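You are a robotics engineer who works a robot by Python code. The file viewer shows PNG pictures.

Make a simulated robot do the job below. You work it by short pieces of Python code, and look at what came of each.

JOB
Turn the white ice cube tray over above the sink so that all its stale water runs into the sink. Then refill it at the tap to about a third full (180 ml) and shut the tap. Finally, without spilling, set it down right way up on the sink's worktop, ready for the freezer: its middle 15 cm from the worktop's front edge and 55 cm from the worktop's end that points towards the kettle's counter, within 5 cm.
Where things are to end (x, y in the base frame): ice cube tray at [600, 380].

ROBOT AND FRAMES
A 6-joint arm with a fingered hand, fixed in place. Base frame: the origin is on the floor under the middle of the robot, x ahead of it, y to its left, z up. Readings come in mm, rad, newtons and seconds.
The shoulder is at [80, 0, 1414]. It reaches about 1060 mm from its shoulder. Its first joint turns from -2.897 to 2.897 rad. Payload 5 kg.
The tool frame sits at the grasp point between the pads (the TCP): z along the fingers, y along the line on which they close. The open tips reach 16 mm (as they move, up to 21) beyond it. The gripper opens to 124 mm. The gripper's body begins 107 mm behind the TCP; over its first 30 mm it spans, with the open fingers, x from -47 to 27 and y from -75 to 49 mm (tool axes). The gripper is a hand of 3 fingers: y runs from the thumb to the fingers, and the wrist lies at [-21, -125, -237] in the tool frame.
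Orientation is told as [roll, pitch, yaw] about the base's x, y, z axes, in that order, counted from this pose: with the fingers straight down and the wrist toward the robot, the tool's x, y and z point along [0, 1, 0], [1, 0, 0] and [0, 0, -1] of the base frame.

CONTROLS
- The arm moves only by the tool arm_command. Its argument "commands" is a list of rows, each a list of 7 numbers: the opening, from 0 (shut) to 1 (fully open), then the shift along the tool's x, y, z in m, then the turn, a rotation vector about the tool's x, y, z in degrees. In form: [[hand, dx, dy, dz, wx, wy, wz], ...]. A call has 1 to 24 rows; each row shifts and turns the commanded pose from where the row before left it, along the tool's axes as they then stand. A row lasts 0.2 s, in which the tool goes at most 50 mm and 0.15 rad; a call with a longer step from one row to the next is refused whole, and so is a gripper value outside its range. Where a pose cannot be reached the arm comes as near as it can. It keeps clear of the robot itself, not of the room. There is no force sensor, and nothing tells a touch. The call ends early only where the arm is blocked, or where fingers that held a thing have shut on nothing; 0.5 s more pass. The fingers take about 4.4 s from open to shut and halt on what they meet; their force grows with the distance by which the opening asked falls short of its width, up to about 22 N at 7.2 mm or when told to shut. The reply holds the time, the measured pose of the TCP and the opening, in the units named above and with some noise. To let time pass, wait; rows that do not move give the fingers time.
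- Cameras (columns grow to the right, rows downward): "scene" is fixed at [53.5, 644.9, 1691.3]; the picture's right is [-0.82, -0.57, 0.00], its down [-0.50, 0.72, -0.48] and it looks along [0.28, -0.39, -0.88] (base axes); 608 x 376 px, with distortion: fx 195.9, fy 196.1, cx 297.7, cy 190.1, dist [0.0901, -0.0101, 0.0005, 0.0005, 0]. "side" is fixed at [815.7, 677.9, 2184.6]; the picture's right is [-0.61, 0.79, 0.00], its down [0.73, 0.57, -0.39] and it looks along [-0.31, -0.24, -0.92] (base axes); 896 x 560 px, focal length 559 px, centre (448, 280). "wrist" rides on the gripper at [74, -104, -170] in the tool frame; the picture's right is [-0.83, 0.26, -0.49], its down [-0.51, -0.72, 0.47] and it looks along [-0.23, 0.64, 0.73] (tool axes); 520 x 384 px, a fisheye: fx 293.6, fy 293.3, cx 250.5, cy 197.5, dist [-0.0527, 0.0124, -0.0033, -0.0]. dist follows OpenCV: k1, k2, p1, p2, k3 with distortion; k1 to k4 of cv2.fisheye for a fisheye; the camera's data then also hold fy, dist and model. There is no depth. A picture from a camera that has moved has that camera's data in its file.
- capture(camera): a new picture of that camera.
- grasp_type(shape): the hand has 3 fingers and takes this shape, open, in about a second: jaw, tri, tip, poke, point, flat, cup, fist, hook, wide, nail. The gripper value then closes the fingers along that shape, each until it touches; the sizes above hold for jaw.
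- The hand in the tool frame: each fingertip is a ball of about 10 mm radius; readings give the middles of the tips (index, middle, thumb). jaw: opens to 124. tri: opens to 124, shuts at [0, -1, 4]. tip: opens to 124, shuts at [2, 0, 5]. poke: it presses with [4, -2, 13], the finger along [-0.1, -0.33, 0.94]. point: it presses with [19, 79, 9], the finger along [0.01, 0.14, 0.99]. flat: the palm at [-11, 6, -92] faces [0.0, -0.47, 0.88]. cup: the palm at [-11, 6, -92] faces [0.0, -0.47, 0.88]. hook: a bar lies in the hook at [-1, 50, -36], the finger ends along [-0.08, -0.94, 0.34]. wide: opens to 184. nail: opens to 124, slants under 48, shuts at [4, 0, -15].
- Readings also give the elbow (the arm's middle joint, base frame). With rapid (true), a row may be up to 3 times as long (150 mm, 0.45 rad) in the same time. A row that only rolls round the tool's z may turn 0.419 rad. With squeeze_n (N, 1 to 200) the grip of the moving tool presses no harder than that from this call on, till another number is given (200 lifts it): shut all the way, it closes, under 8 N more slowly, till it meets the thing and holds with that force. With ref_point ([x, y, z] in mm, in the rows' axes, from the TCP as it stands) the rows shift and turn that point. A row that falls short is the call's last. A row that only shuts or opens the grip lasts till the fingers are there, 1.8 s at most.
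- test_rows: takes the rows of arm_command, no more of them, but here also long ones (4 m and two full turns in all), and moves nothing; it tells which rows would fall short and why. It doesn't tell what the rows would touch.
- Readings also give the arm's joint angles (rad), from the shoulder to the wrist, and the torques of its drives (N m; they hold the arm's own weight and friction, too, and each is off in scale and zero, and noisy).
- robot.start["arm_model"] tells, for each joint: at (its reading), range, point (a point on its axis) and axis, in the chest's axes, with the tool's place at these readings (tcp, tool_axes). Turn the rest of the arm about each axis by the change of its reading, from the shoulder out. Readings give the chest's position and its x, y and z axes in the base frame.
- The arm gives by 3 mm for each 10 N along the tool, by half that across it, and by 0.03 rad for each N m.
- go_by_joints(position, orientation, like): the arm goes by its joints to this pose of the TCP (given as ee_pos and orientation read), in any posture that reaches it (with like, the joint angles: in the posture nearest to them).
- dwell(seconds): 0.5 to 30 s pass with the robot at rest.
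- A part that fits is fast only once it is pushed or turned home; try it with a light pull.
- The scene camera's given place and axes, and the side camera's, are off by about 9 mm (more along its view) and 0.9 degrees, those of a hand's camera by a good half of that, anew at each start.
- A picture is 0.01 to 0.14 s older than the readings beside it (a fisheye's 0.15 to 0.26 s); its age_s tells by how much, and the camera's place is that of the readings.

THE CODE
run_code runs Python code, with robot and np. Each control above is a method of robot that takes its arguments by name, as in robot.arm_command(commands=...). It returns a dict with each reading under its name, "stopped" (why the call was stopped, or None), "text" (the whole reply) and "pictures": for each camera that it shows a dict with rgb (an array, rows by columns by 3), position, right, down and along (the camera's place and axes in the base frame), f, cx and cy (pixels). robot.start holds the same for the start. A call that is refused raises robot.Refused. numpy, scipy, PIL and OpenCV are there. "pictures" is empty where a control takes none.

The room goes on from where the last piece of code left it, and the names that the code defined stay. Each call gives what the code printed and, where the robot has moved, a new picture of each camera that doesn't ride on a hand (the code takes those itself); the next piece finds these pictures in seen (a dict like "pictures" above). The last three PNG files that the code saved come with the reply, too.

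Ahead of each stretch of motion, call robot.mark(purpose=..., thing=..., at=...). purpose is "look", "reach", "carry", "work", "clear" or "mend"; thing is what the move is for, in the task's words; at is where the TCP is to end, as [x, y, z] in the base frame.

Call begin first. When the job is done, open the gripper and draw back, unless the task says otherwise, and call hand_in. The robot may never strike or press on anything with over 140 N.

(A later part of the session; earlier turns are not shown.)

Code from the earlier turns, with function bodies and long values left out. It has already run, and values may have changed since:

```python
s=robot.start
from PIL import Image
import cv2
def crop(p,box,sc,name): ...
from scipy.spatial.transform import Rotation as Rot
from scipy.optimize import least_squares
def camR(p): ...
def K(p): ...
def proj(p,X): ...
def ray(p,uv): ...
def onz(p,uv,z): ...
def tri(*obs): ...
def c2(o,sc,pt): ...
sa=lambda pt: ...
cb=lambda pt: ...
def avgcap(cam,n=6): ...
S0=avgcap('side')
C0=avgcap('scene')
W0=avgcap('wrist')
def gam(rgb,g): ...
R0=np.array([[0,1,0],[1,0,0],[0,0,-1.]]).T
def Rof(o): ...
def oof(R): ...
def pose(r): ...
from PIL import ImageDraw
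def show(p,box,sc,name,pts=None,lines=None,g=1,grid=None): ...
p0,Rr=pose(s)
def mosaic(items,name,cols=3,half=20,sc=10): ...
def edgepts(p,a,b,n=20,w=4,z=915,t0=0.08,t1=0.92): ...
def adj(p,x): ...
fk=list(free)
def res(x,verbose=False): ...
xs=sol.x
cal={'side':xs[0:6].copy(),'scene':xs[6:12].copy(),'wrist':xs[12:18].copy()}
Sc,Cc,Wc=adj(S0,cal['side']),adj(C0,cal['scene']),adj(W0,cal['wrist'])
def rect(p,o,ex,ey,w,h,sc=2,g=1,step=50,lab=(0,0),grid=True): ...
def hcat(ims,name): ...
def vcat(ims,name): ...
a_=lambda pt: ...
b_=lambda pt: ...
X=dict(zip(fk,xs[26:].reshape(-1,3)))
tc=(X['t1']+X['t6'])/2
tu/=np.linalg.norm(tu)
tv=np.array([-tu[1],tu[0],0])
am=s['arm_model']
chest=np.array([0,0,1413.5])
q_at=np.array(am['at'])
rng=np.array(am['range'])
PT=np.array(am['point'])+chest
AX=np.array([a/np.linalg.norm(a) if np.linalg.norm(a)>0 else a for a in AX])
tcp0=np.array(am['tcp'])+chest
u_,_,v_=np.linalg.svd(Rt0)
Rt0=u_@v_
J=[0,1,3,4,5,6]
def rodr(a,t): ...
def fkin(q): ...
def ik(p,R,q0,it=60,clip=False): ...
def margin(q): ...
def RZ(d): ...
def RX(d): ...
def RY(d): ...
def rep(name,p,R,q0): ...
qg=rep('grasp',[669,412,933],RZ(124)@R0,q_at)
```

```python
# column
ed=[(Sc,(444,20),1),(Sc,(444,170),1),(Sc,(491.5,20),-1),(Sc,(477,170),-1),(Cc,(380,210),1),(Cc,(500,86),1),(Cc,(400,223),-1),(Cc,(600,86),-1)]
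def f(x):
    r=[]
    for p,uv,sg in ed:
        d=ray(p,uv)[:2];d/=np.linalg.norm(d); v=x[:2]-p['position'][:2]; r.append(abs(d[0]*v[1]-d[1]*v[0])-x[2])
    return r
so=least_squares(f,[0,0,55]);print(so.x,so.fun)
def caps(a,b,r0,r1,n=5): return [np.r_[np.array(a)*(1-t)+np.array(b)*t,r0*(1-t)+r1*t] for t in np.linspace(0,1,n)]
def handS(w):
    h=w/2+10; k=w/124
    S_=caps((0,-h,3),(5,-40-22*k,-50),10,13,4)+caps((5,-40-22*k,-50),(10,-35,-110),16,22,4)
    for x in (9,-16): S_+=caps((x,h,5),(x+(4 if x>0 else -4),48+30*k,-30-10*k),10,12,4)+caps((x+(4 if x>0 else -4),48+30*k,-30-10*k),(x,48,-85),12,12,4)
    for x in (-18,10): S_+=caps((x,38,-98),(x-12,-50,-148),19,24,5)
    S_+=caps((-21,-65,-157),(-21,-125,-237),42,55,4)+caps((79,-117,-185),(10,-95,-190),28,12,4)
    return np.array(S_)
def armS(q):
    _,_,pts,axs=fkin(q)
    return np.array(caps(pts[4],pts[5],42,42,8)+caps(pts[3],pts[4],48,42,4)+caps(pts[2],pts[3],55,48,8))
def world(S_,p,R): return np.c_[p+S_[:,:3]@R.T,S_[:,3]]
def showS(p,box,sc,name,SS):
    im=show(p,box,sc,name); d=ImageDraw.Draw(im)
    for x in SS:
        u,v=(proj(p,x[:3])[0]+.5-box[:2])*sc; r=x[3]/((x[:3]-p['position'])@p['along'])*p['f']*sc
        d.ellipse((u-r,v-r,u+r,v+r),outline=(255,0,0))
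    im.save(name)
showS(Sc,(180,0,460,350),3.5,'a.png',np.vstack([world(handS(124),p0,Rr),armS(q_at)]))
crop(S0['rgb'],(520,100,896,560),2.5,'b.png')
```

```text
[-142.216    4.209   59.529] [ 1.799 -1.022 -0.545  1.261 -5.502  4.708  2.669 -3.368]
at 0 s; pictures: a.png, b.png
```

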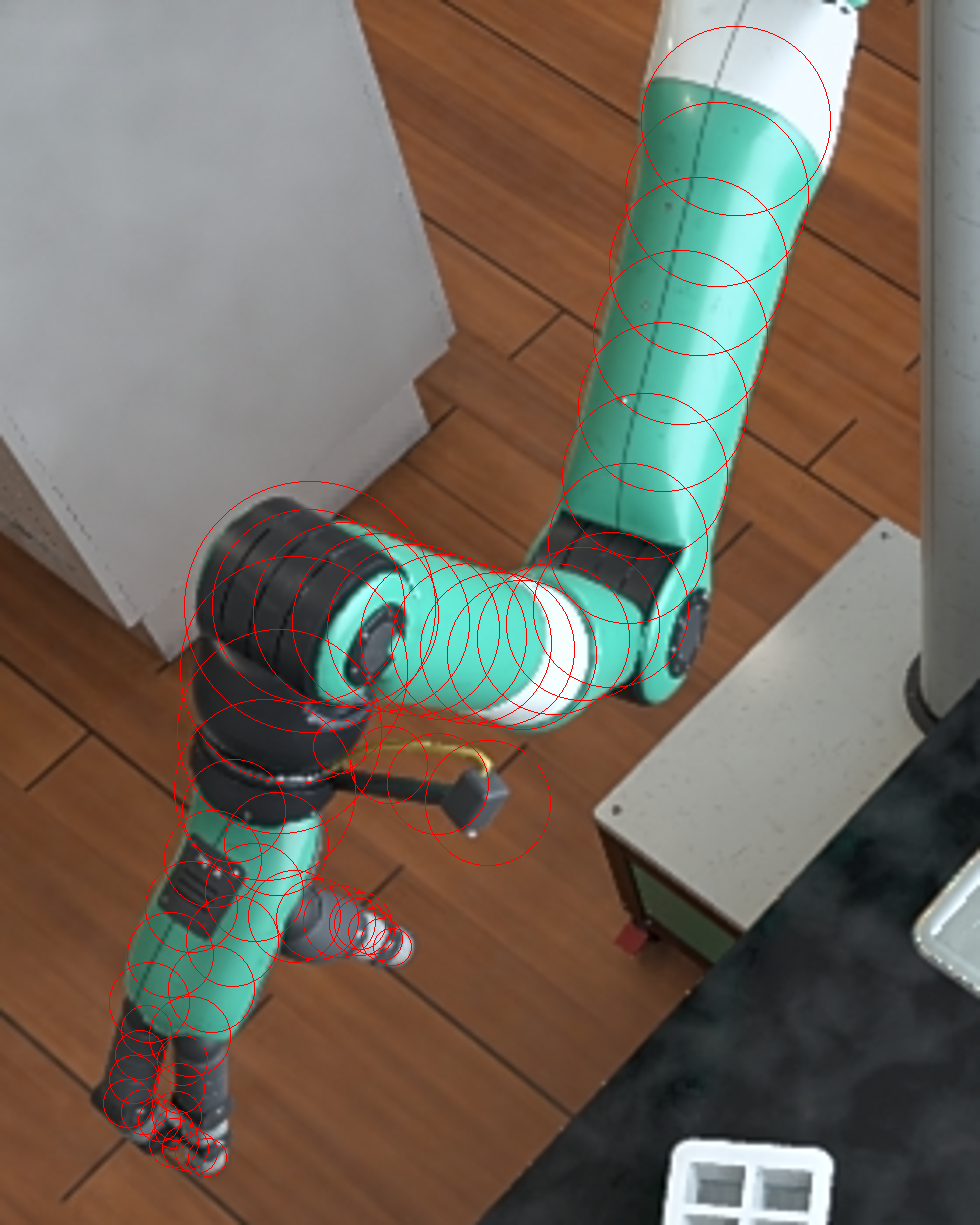

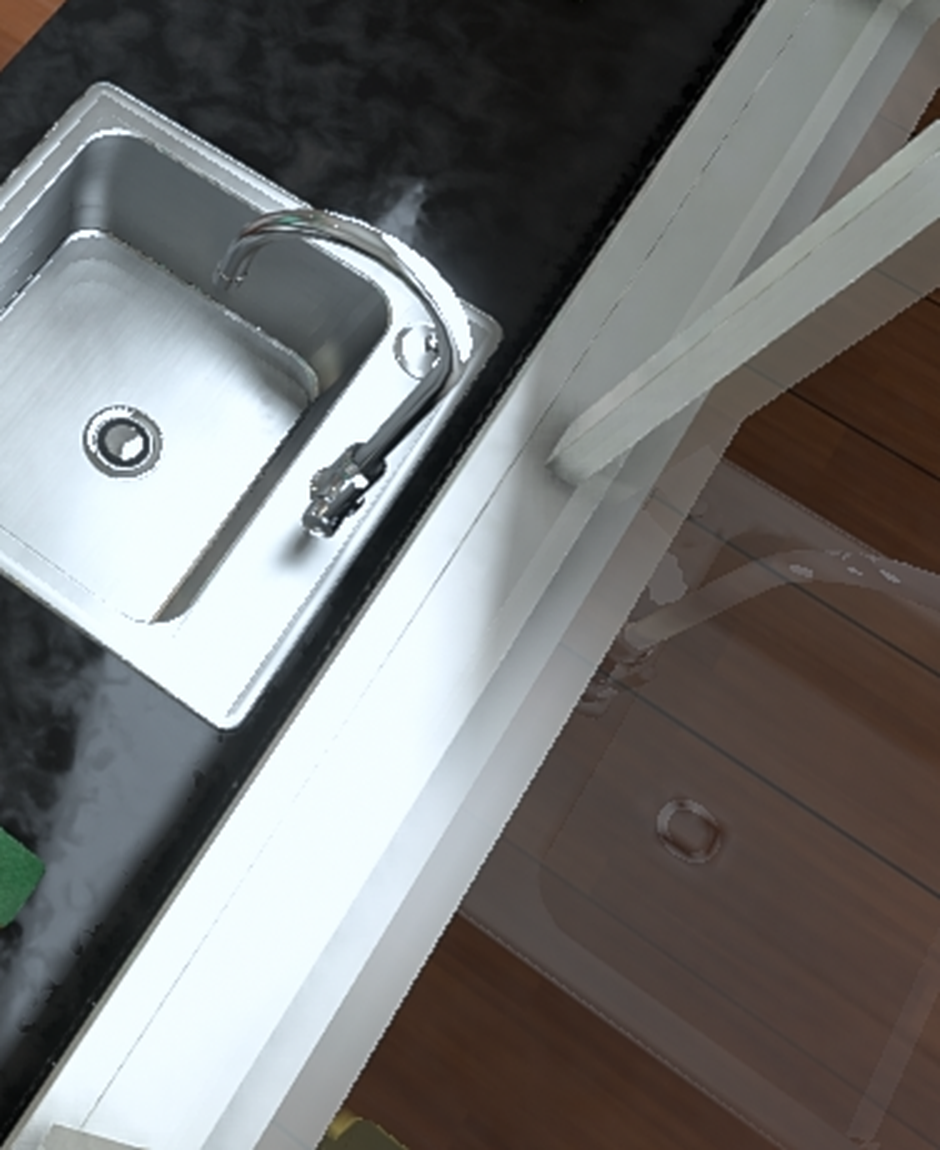

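```python
from scipy.interpolate import PchipInterpolator, CubicSpline
ZT=911.;ZB=742.
tapS=np.array(caps((96,773,913),(96,773,995),24,21,6)+caps((96,773,995),(96,773,1165),11,11,18)+[np.r_[96,677+96*np.cos(a),1165+96*np.sin(a),11] for a in np.linspace(0,np.pi,30)]+caps((96,581,1165),(96,581,1112),12,13,6))
levS=np.array(caps((110,773,963),(155,773,963),16,16,4)+caps((157,773,975),(165,772,1064),6,6,10))
def envd(SS,lever=True):
    Pn=SS[:,:3];r=SS[:,3];x,y,z=Pn.T
    t=np.clip((z-ZB)/(ZT+4-ZB),0,1); hx=215+17*t; hy=171+14*t
    qx=np.abs(x-97)-(hx-45);qy=np.abs(y-536)-(hy-45); din=-(np.hypot(np.maximum(qx,0),np.maximum(qy,0))+np.minimum(np.maximum(qx,qy),0)-45)
    top=np.where((x>-178)&(x<370)&(y>305),ZT+4,ZT); dz=z-top
    d=np.where(din>0,np.minimum(np.hypot(din,np.maximum(dz,0)),z-ZB),dz)
    d=np.where(y<218,np.hypot(218-y,np.maximum(dz,0)),d)
    T=np.vstack([tapS,levS]) if lever else tapS
    dt=(np.linalg.norm(Pn[:,None]-T[None,:,:3],axis=2)-T[None,:,3]).min(1)
    dw=np.minimum(835-y,np.hypot(np.maximum(820-y,0),np.maximum(np.abs(z-1130)-45,0)))
    return np.array([(d-r).min(),(dt-r).min(),(dw-r).min()])
trayS=np.array([[x,y,z,0] for x in np.linspace(-136,136,15) for y in (-53,0,53) for z in (-9,22)])
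def check(path,q0,w=106,tray=False,lever=True,every=1):
    q=np.array(q0)
    for i,(p,R) in enumerate(path):
        qn,e=ik(p,R,q); dq=np.abs(qn-q).max(); q=qn
        if i%every==0 or i==len(path)-1:
            print(i,p.round(),q[J].round(2),'e%.3f m%.2f dq%.2f'%(e,margin(q),dq),'hand',envd(world(handS(w),p,R),lever).round(),'arm',envd(armS(q)).round(),('tray '+str(envd(world(trayS,p,R)).round())) if tray else '')
    return q
def torows(path,start,hand):
    p,R=start;rows=[];hand=np.broadcast_to(hand,len(path))
    for (pn,Rn),h in zip(path,hand):
        rows.append([float(h)]+(R.T@(pn-p)/1000).tolist()+np.degrees(Rot.from_matrix(R.T@Rn).as_rotvec()).tolist()); p,R=pn,Rn
    return rows
def stats(path,start):
    rows=np.array(torows(path,start,1)); Pp=np.array([start[0]]*2+[p for p,_ in path]+[path[-1][0]]); a=np.diff(Pp,2,axis=0)/0.04
    print('n',len(rows),'max step %.1f mm %.3f rad; max hor acc %.0f ver %.0f mm/s2'%(np.linalg.norm(rows[:,1:4],axis=1).max()*1000,np.radians(np.linalg.norm(rows[:,4:],axis=1).max()),np.linalg.norm(a[:,:2],axis=1).max(),np.abs(a[:,2]).max()))
def ease(n,ramp=0.5):
    t=(np.arange(n)+0.5)/n; v=np.minimum(1,np.minimum(t,1-t)/ramp); v=np.sin(v*np.pi/2)**1.5; return np.cumsum(v)/v.sum()
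def bez(cp,t):
    cp=np.array(cp,float)
    while len(cp)>1: cp=cp[:-1]*(1-t)+cp[1:]*t
    return cp[0]
cmd=(np.array([720.8,186.8,1217.4]),R0.copy()); last=s; log=[]
def go(path,hand,**kw):
    global cmd,last
    r=robot.arm_command(commands=torows(path,cmd,hand),**kw); cmd=(path[-1][0].copy(),path[-1][1].copy()); last=r; log.append({k:v for k,v in r.items() if k!='pictures'})
    p,R=pose(r); print('t',r['time'],'stopped',r['stopped'],'pos',p,'err',(p-cmd[0]).round(1),np.degrees(Rot.from_matrix(R@cmd[1].T).as_rotvec()).round(2),'w',r['width'],'pics',list(r['pictures']))
    print('  q',r['joint angles'],'tau',r['joint torques'],'tips',r['fingertips']); return r
yawT=34.07
pathA=[(bez([cmd[0],[665,320,1190],[669,412,1110],[669,412,1000]],t),RZ((yawT-90)*t)@R0) for t in ease(14)]
stats(pathA,cmd); qA=check(pathA,q_at,124)
print(robot.test_rows(commands=torows(pathA,cmd,1))['text'])
```

```text
n 14 max step 42.9 mm 0.124 rad; max hor acc 255 ver 199 mm/s2
0 [ 720.  189. 1217.] [-0.32  0.8   1.82 -0.21 -2.    0.17] e0.000 m0.01 dq0.01 hand [292. 593. 539.] arm [222. 489. 625.] 
1 [ 716.  198. 1215.] [-0.34  0.8   1.82 -0.24 -2.    0.2 ] e0.000 m0.01 dq0.03 hand [289. 584. 526.] arm [217. 483. 612.] 
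2 [ 709.  218. 1210.] [-0.39  0.79  1.82 -0.3  -2.    0.25] e0.000 m0.01 dq0.06 hand [284. 568. 502.] arm [209. 471. 587.] 
3 [ 699.  246. 1201.] [-0.46  0.78  1.8  -0.39 -2.    0.34] e0.000 m0.01 dq0.09 hand [275. 546. 466.] arm [200. 453. 550.] 
4 [ 689.  280. 1187.] [-0.54  0.78  1.75 -0.49 -1.99  0.46] e0.000 m0.01 dq0.12 hand [261. 524. 422.] arm [193. 429. 503.] 
5 [ 680.  316. 1166.] [-0.62  0.78  1.67 -0.58 -1.98  0.62] e0.000 m0.02 dq0.16 hand [240. 492. 376.] arm [189. 404. 453.] 
6 [ 674.  349. 1140.] [-0.69  0.79  1.56 -0.65 -1.97  0.8 ] e0.000 m0.03 dq0.18 hand [214. 461. 333.] arm [190. 381. 404.] 
7 [ 671.  376. 1109.] [-0.74  0.8   1.42 -0.69 -1.96  0.99] e0.000 m0.05 dq0.19 hand [183. 440. 299.] arm [195. 364. 363.] 
8 [ 669.  395. 1078.] [-0.76  0.82  1.29 -0.7  -1.95  1.17] e0.000 m0.06 dq0.18 hand [152. 429. 273.] arm [202. 353. 331.] 
9 [ 669.  406. 1049.] [-0.78  0.84  1.16 -0.7  -1.93  1.32] e0.000 m0.07 dq0.15 hand [123. 425. 253.] arm [208. 346. 310.] 
10 [ 669.  410. 1025.] [-0.79  0.86  1.06 -0.69 -1.92  1.44] e0.000 m0.09 dq0.12 hand [ 99. 425. 243.] arm [214. 344. 295.] 
11 [ 669.  412. 1010.] [-0.79  0.87  1.   -0.68 -1.91  1.52] e0.000 m0.10 dq0.08 hand [ 84. 427. 240.] arm [218. 343. 285.] 
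12 [ 669.  412. 1002.] [-0.79  0.88  0.96 -0.67 -1.9   1.55] e0.000 m0.11 dq0.04 hand [ 76. 428. 239.] arm [219. 343. 281.] 
13 [ 669.  412. 1000.] [-0.79  0.88  0.96 -0.67 -1.9   1.56] e0.000 m0.11 dq0.01 hand [ 74. 428. 239.] arm [219. 343. 281.] 
every row is in reach
fingertips at the last pose, as now bent (base frame): [[716.0, 358.0, 996.0], [696.0, 343.0, 995.0], [629.0, 472.0, 998.0]]
at 0 s; pictures: scene, side
```

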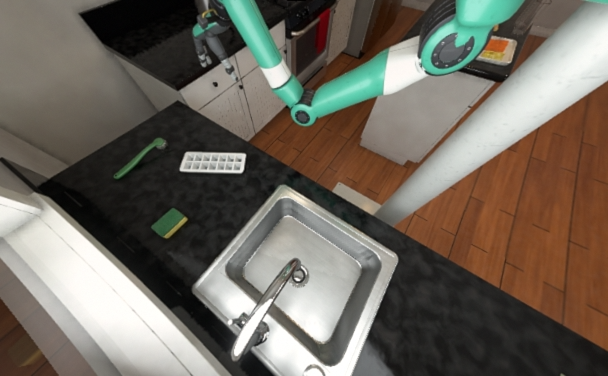

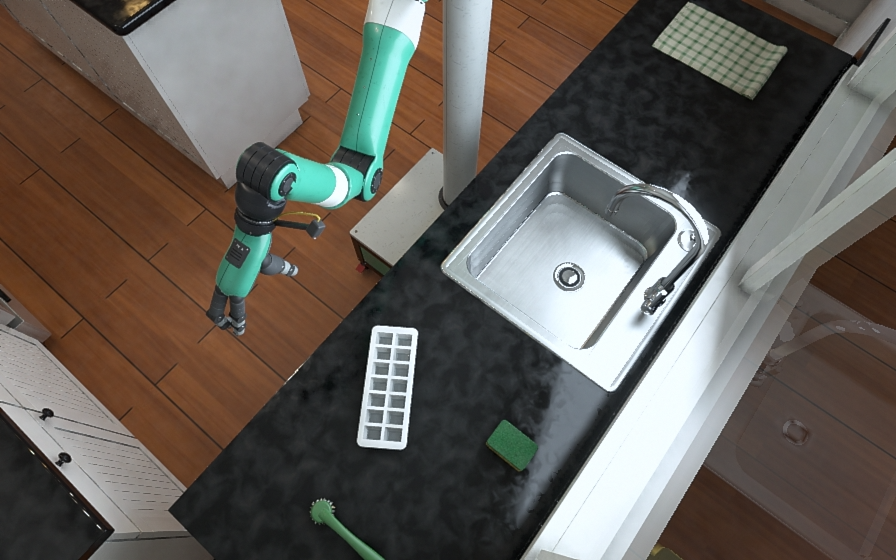

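```python
st=(np.array([669,412,975.]),RZ(yawT-90)@R0)
pathC=[(bez([st[0],[560,470,985],[300,520,985],[130,490,975]],t),RZ(yawT-90+(180-yawT)*u)@R0) for t,u in zip(ease(24,0.4),ease(24,0.28))]
stats(pathC,st); qC=check(pathC,qA,tray=True,every=2)
th=[0,30,60,90,120,150,170]
kx=PchipInterpolator(th,[[130,490,975],[110,490,975],[110,490,1000],[125,490,1035],[155,485,1140],[185,478,1215],[195,475,1235]])
flip=lambda a:(kx(a),RY(a)@RZ(90)@R0)
pathF=[flip(a) for a in np.linspace(0,170,18)]
qF=check(pathF,qC,tray=True)
print(robot.test_rows(commands=torows([pathA[-1],st]+pathC[5::3]+pathF[2::2]+pathF[-1:],cmd,1))['text'])
```

```text
n 24 max step 39.6 mm 0.141 rad; max hor acc 144 ver 6 mm/s2
0 [669. 412. 975.] [-0.79  0.86  0.92 -0.66 -1.85  1.59] e0.000 m0.16 dq0.05 hand [ 49. 426. 239.] arm [207. 342. 277.] tray [ 42. 479. 302.]
2 [660. 416. 976.] [-0.8   0.82  1.01 -0.67 -1.84  1.5 ] e0.000 m0.17 dq0.06 hand [ 50. 411. 235.] arm [197. 337. 281.] tray [ 43. 478. 291.]
4 [637. 427. 977.] [-0.83  0.72  1.2  -0.67 -1.81  1.31] e0.000 m0.20 dq0.11 hand [ 51. 376. 230.] arm [168. 326. 291.] tray [ 44. 476. 269.]
6 [595. 443. 980.] [-0.88  0.6   1.43 -0.63 -1.77  1.08] e0.000 m0.24 dq0.12 hand [ 54. 327. 230.] arm [134. 304. 308.] tray [ 47. 463. 246.]
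8 [533. 461. 981.] [-0.95  0.47  1.64 -0.57 -1.74  0.87] e0.000 m0.27 dq0.10 hand [ 55. 271. 238.] arm [108. 272. 325.] tray [ 48. 367. 232.]
10 [461. 477. 982.] [-1.03  0.36  1.82 -0.49 -1.72  0.69] e0.000 m0.29 dq0.09 hand [ 56. 201. 255.] arm [ 94. 233. 344.] tray [ 49. 272. 215.]
12 [383. 490. 982.] [-1.13  0.27  1.97 -0.39 -1.7   0.53] e0.000 m0.31 dq0.08 hand [ 54. 123. 281.] arm [ 90. 197. 363.] tray [ 45. 204. 200.]
14 [305. 497. 981.] [-1.22  0.19  2.08 -0.3  -1.68  0.38] e0.000 m0.33 dq0.07 hand [ 51.  83. 260.] arm [ 92. 175. 382.] tray [ 44. 133. 201.]
16 [232. 499. 980.] [-1.31  0.12  2.16 -0.18 -1.66  0.23] e0.000 m0.35 dq0.08 hand [ 68.  98. 249.] arm [ 95. 168. 398.] tray [ 43. 113. 218.]
18 [176. 496. 977.] [-1.36  0.09  2.2  -0.05 -1.64  0.06] e0.000 m0.37 dq0.09 hand [ 93.  68. 247.] arm [ 98. 171. 409.] tray [ 41. 113. 249.]
20 [143. 492. 976.] [-1.37  0.07  2.21  0.06 -1.64 -0.08] e0.000 m0.35 dq0.06 hand [ 87.  43. 251.] arm [100. 173. 414.] tray [ 60. 118. 278.]
22 [131. 490. 975.] [-1.38  0.07  2.21  0.11 -1.64 -0.14] e0.000 m0.35 dq0.02 hand [ 85.  38. 254.] arm [101. 173. 414.] tray [ 73. 120. 291.]
23 [130. 490. 975.] [-1.38  0.07  2.21  0.12 -1.64 -0.15] e0.000 m0.35 dq0.00 hand [ 85.  38. 254.] arm [101. 173. 414.] tray [ 74. 121. 292.]
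0 [130. 490. 975.] [-1.38  0.07  2.21  0.12 -1.64 -0.15] e0.000 m0.35 dq0.00 hand [ 85.  38. 254.] arm [101. 173. 414.] tray [ 74. 121. 292.]
1 [120. 490. 975.] [-1.3   0.07  2.18  0.3  -1.65 -0.1 ] e0.000 m0.36 dq0.19 hand [ 85.  41. 254.] arm [ 99. 182. 414.] tray [ 80. 115. 288.]
2 [113. 490. 975.] [-1.22  0.07  2.14  0.48 -1.64 -0.06] e0.000 m0.37 dq0.18 hand [ 85.  47. 254.] arm [ 95. 193. 413.] tray [ 85. 107. 282.]
3 [110. 490. 975.] [-1.14  0.08  2.07  0.66 -1.63 -0.03] e0.000 m0.38 dq0.18 hand [ 85.  57. 254.] arm [ 88. 210. 413.] tray [ 84.  96. 279.]
4 [110. 490. 979.] [-1.07  0.09  1.99  0.83 -1.62 -0.01] e0.000 m0.39 dq0.17 hand [ 88.  69. 253.] arm [ 82. 229. 413.] tray [ 83.  79. 277.]
5 [110. 490. 989.] [-1.02  0.1   1.91  0.99 -1.62  0.02] e0.000 m0.39 dq0.16 hand [ 95.  71. 252.] arm [ 75. 246. 413.] tray [ 82.  58. 277.]
6 [ 110.  490. 1000.] [-0.98  0.1   1.83  1.14 -1.61  0.05] e0.000 m0.40 dq0.15 hand [103.  68. 250.] arm [ 68. 261. 413.] tray [ 82.  39. 277.]
7 [ 112.  490. 1010.] [-0.95  0.11  1.74  1.29 -1.6   0.07] e0.000 m0.41 dq0.15 hand [ 96.  68. 249.] arm [ 60. 276. 413.] tray [ 83.  27. 277.]
8 [ 118.  490. 1020.] [-0.92  0.12  1.65  1.43 -1.59  0.09] e0.000 m0.41 dq0.14 hand [ 70.  65. 248.] arm [ 47. 290. 415.] tray [ 83.  27. 277.]
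9 [ 125.  490. 1035.] [-0.91  0.13  1.57  1.57 -1.58  0.13] e0.000 m0.42 dq0.14 hand [ 44.  54. 247.] arm [ 37. 302. 418.] tray [ 85.  26. 277.]
10 [ 134.  489. 1064.] [-0.91  0.13  1.54  1.71 -1.57  0.2 ] e0.000 m0.44 dq0.14 hand [ 32.  36. 246.] arm [ 32. 307. 421.] tray [ 86.  32. 278.]
11 [ 144.  487. 1104.] [-0.91  0.12  1.55  1.84 -1.53  0.3 ] e0.000 m0.48 dq0.13 hand [ 33.  31. 247.] arm [ 32. 305. 423.] tray [101.  36. 280.]
12 [ 155.  485. 1140.] [-0.93  0.1   1.57  1.97 -1.46  0.4 ] e0.000 m0.54 dq0.13 hand [ 33.  35. 249.] arm [ 32. 299. 425.] tray [131.  33. 282.]
13 [ 166.  483. 1169.] [-0.95  0.07  1.6   2.1  -1.38  0.47] e0.000 m0.63 dq0.13 hand [ 31.  44. 252.] arm [ 29. 290. 428.] tray [164.  33. 284.]
14 [ 177.  480. 1196.] [-0.99  0.04  1.64  2.23 -1.28  0.53] e0.000 m0.64 dq0.13 hand [ 31.  56. 254.] arm [ 29. 277. 430.] tray [202.  35. 287.]
15 [ 185.  478. 1215.] [-1.04 -0.    1.68  2.36 -1.17  0.56] e0.000 m0.50 dq0.13 hand [ 29.  66. 256.] arm [ 29. 262. 433.] tray [236.  38. 289.]
16 [ 191.  476. 1227.] [-1.12 -0.04  1.72  2.51 -1.05  0.54] e0.000 m0.35 dq0.15 hand [ 28.  72. 258.] arm [ 29. 245. 435.] tray [267.  43. 291.]
17 [ 195.  475. 1235.] [-1.2  -0.08  1.76  2.7  -0.94  0.48] e0.000 m0.17 dq0.18 hand [ 28.  70. 260.] arm [ 29. 229. 436.] tray [296.  49. 293.]
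every row is in reach
fingertips at the last pose, as now bent (base frame): [[203.0, 546.0, 1241.0], [178.0, 547.0, 1237.0], [194.0, 403.0, 1237.0]]
at 0 s; pictures: scene, side
```

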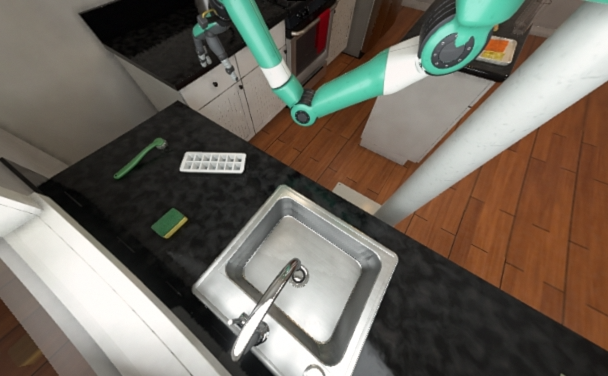

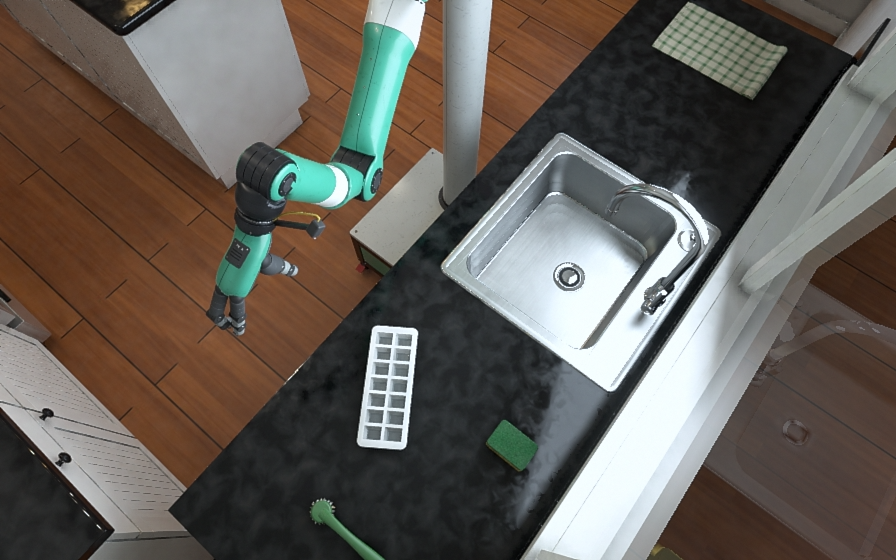

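```python
robot.mark(purpose='reach',thing='ice cube tray',at=[669,412,933])
r=go(pathA,1.0)
W1=avgcap('wrist',10);S1=avgcap('side',3);C1=avgcap('scene',3);r1=r
def traylines(c,u,v,full=True):
    c=np.array(c,float);L=[[c+a*136*u+b*53*v for a,b in ((1,1),(1,-1),(-1,-1),(-1,1),(1,1))]]
    if full:
      for i in range(-3,4):
        for j in (-1,1):
            cc=c+i*35.4*u+j*22.3*v; L.append([cc+a*14.5*u+b*19*v for a,b in ((1,1),(1,-1),(-1,-1),(-1,1),(1,1))])
    return L
p,R=pose(r); tips1=p+np.array(r['fingertips'])@R.T
show(adj(W1,cal['wrist']),(0,0,520,384),2.6,'a.png',tips1,traylines(tc,tu,tv))
show(adj(S1,cal['side']),(300,300,520,520),5,'b.png',tips1)
show(adj(C1,cal['scene']),(140,90,280,210),8,'c.png',tips1)
```

```text
t 3.1 stopped None pos [669.1 413.1 999.7] err [ 0.1  1.1 -0.3] [ 0.08 -0.02  0.01] w 123.6 pics []
  q [-0.789, 0.88, 0.0, 0.956, -0.674, -1.897, 1.562] tau [0.92, 21.69, -1.21, 9.63, -2.02, 0.16, 0.17] tips [[8.7, 71.2, 4.6], [-15.5, 72.1, 5.2], [-0.3, -72.3, 1.9]]
at 3 s; pictures: scene, side, a.png, b.png, c.png
```

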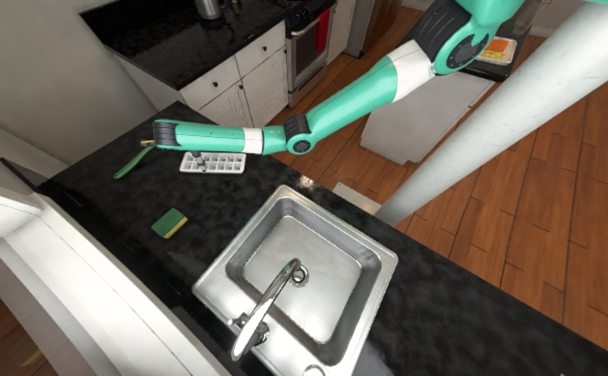

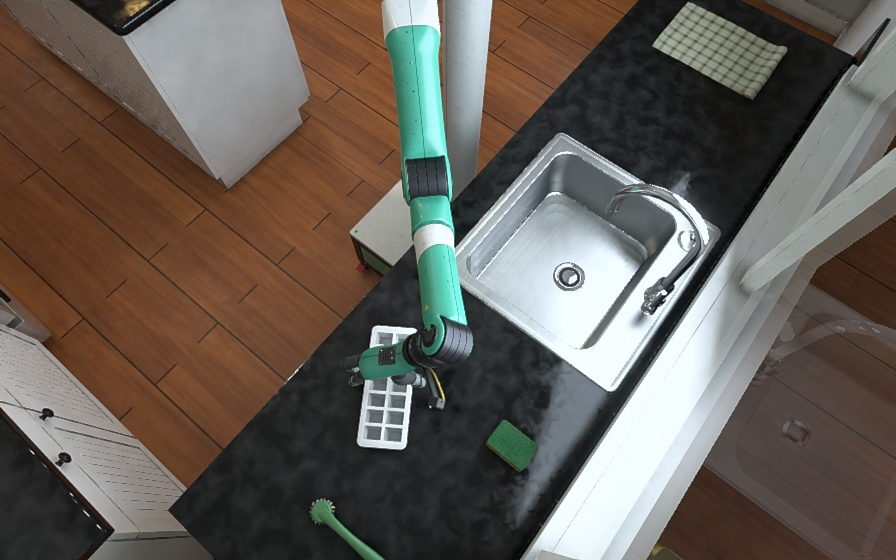

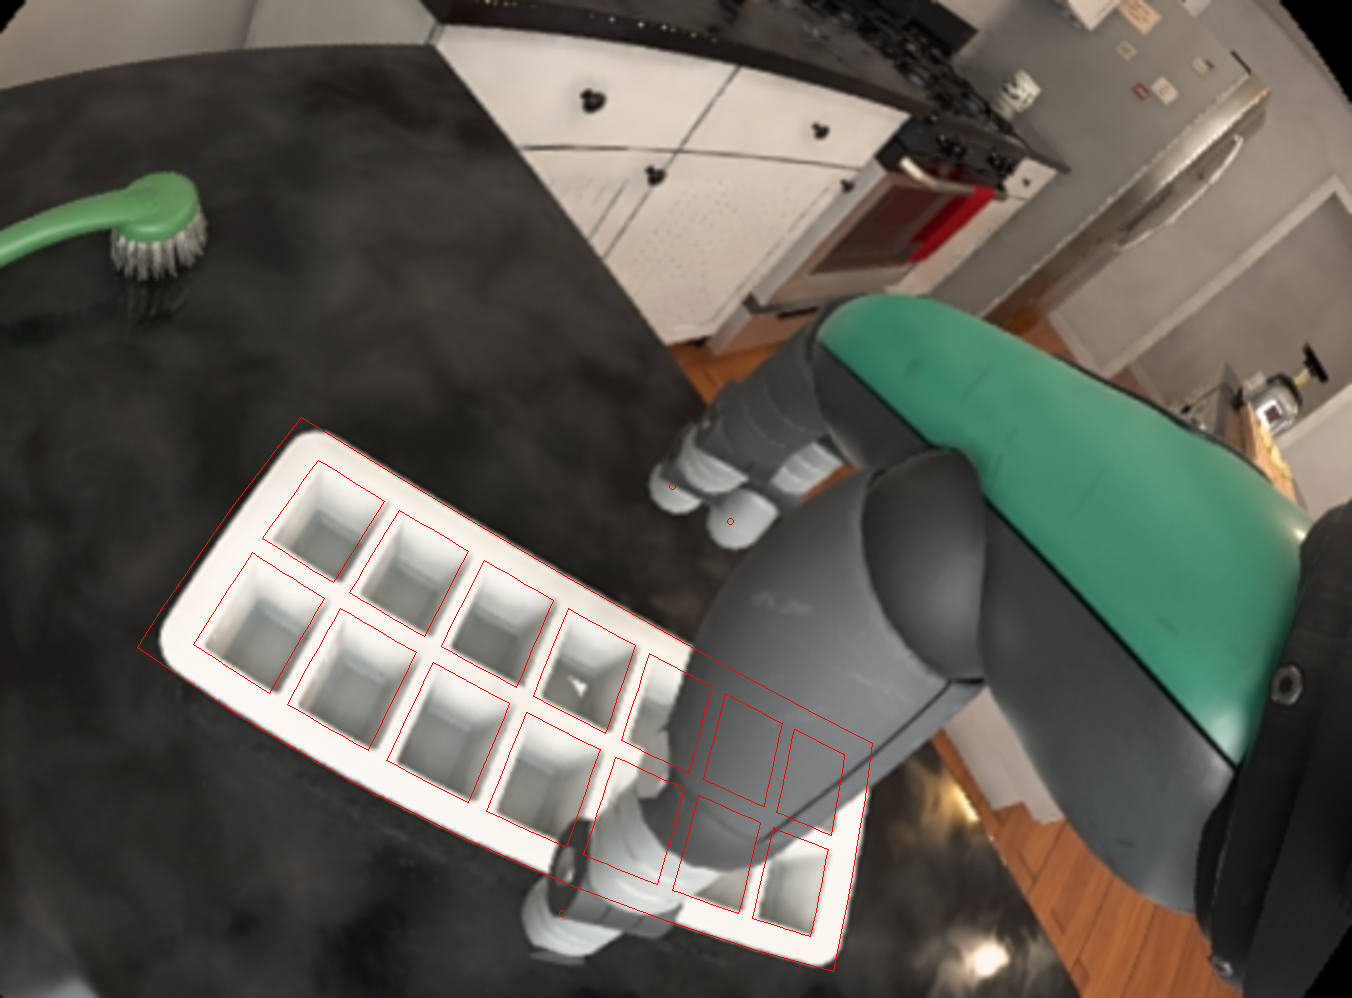

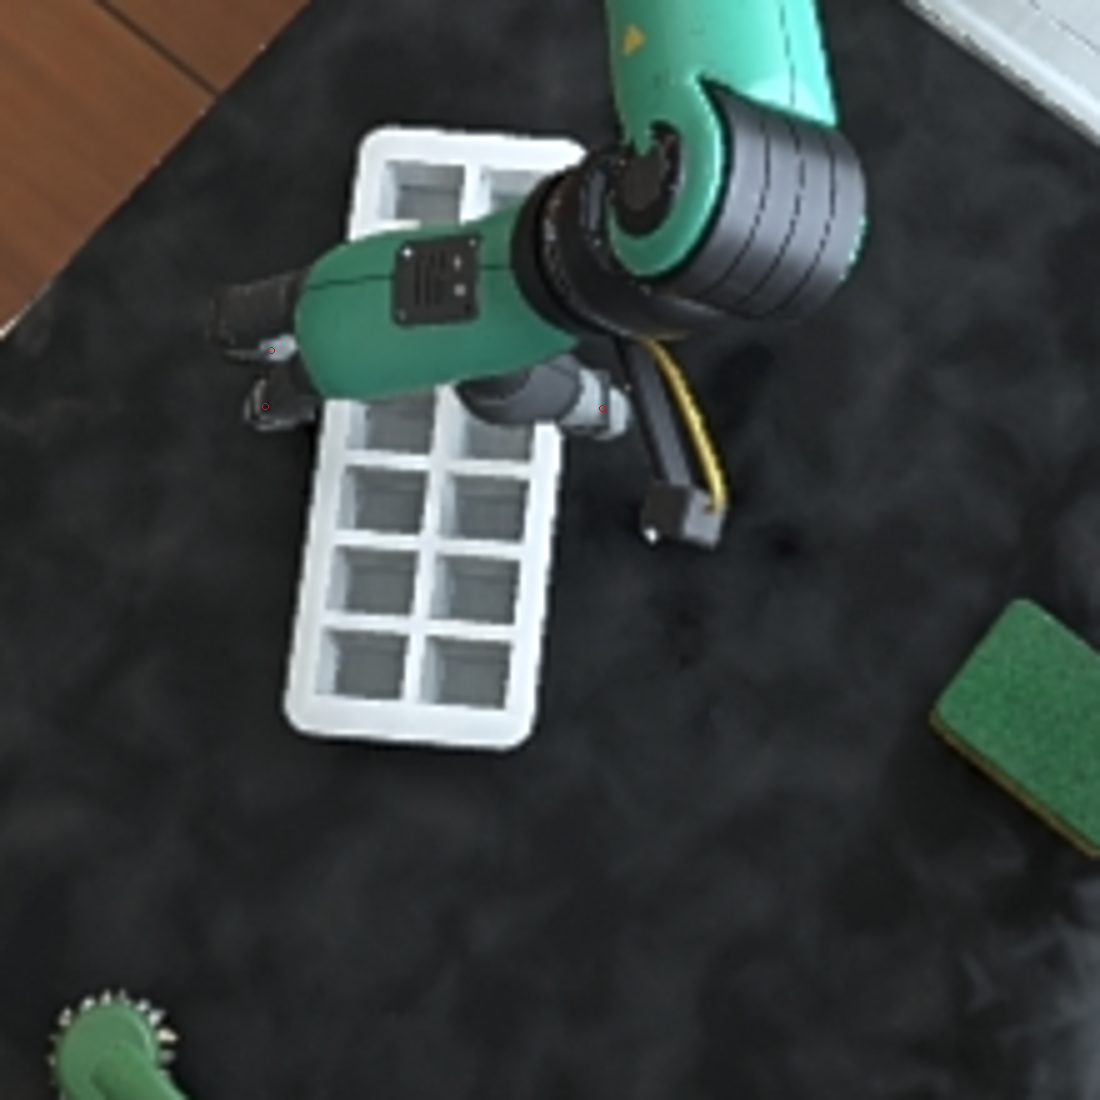

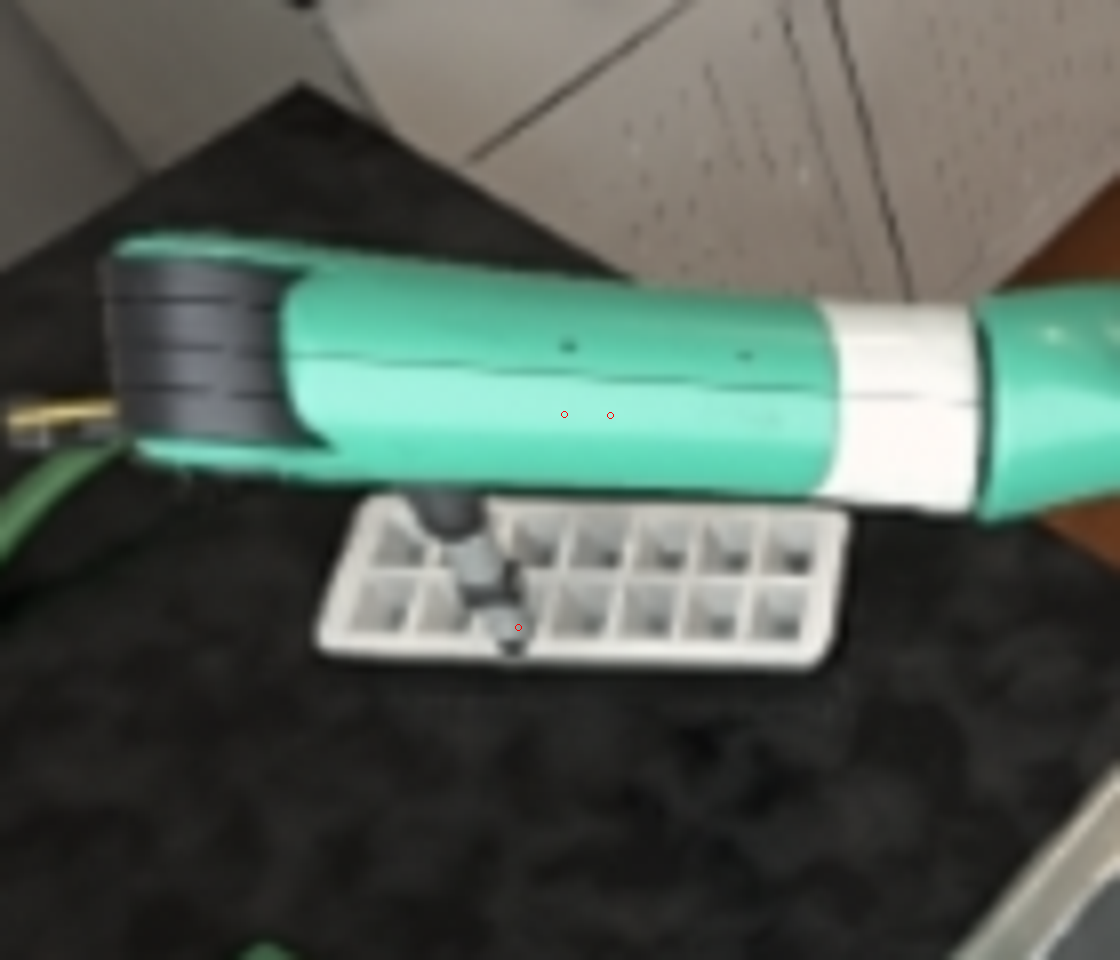

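```python
W1c=adj(W1,cal['wrist'])
crop(gam(W1['rgb'],1.8),(55,155,275,345),6,'a.png')
def sat(rgb,k=5):
    g=rgb.mean(2,keepdims=True); m=np.median((rgb/np.maximum(g,1))[g[...,0]>200],0); n=rgb/m; g=n.mean(2,keepdims=True); return np.clip(g*0.8+(n-g)*k,0,255)
crop(sat(W1['rgb']),(55,155,275,345),6,'b.png')
rect(W1c,tc-150*tu-70*tv,tu,tv,300,140,5,g=1.8,grid=False).save('c.png')
d=W1c['position']-tc; print(d@tu,d@tv,d[2])
```

```text
68.06375064394774 103.76449645739261 231.71623469525707
at 3 s; pictures: a.png, b.png, c.png
```

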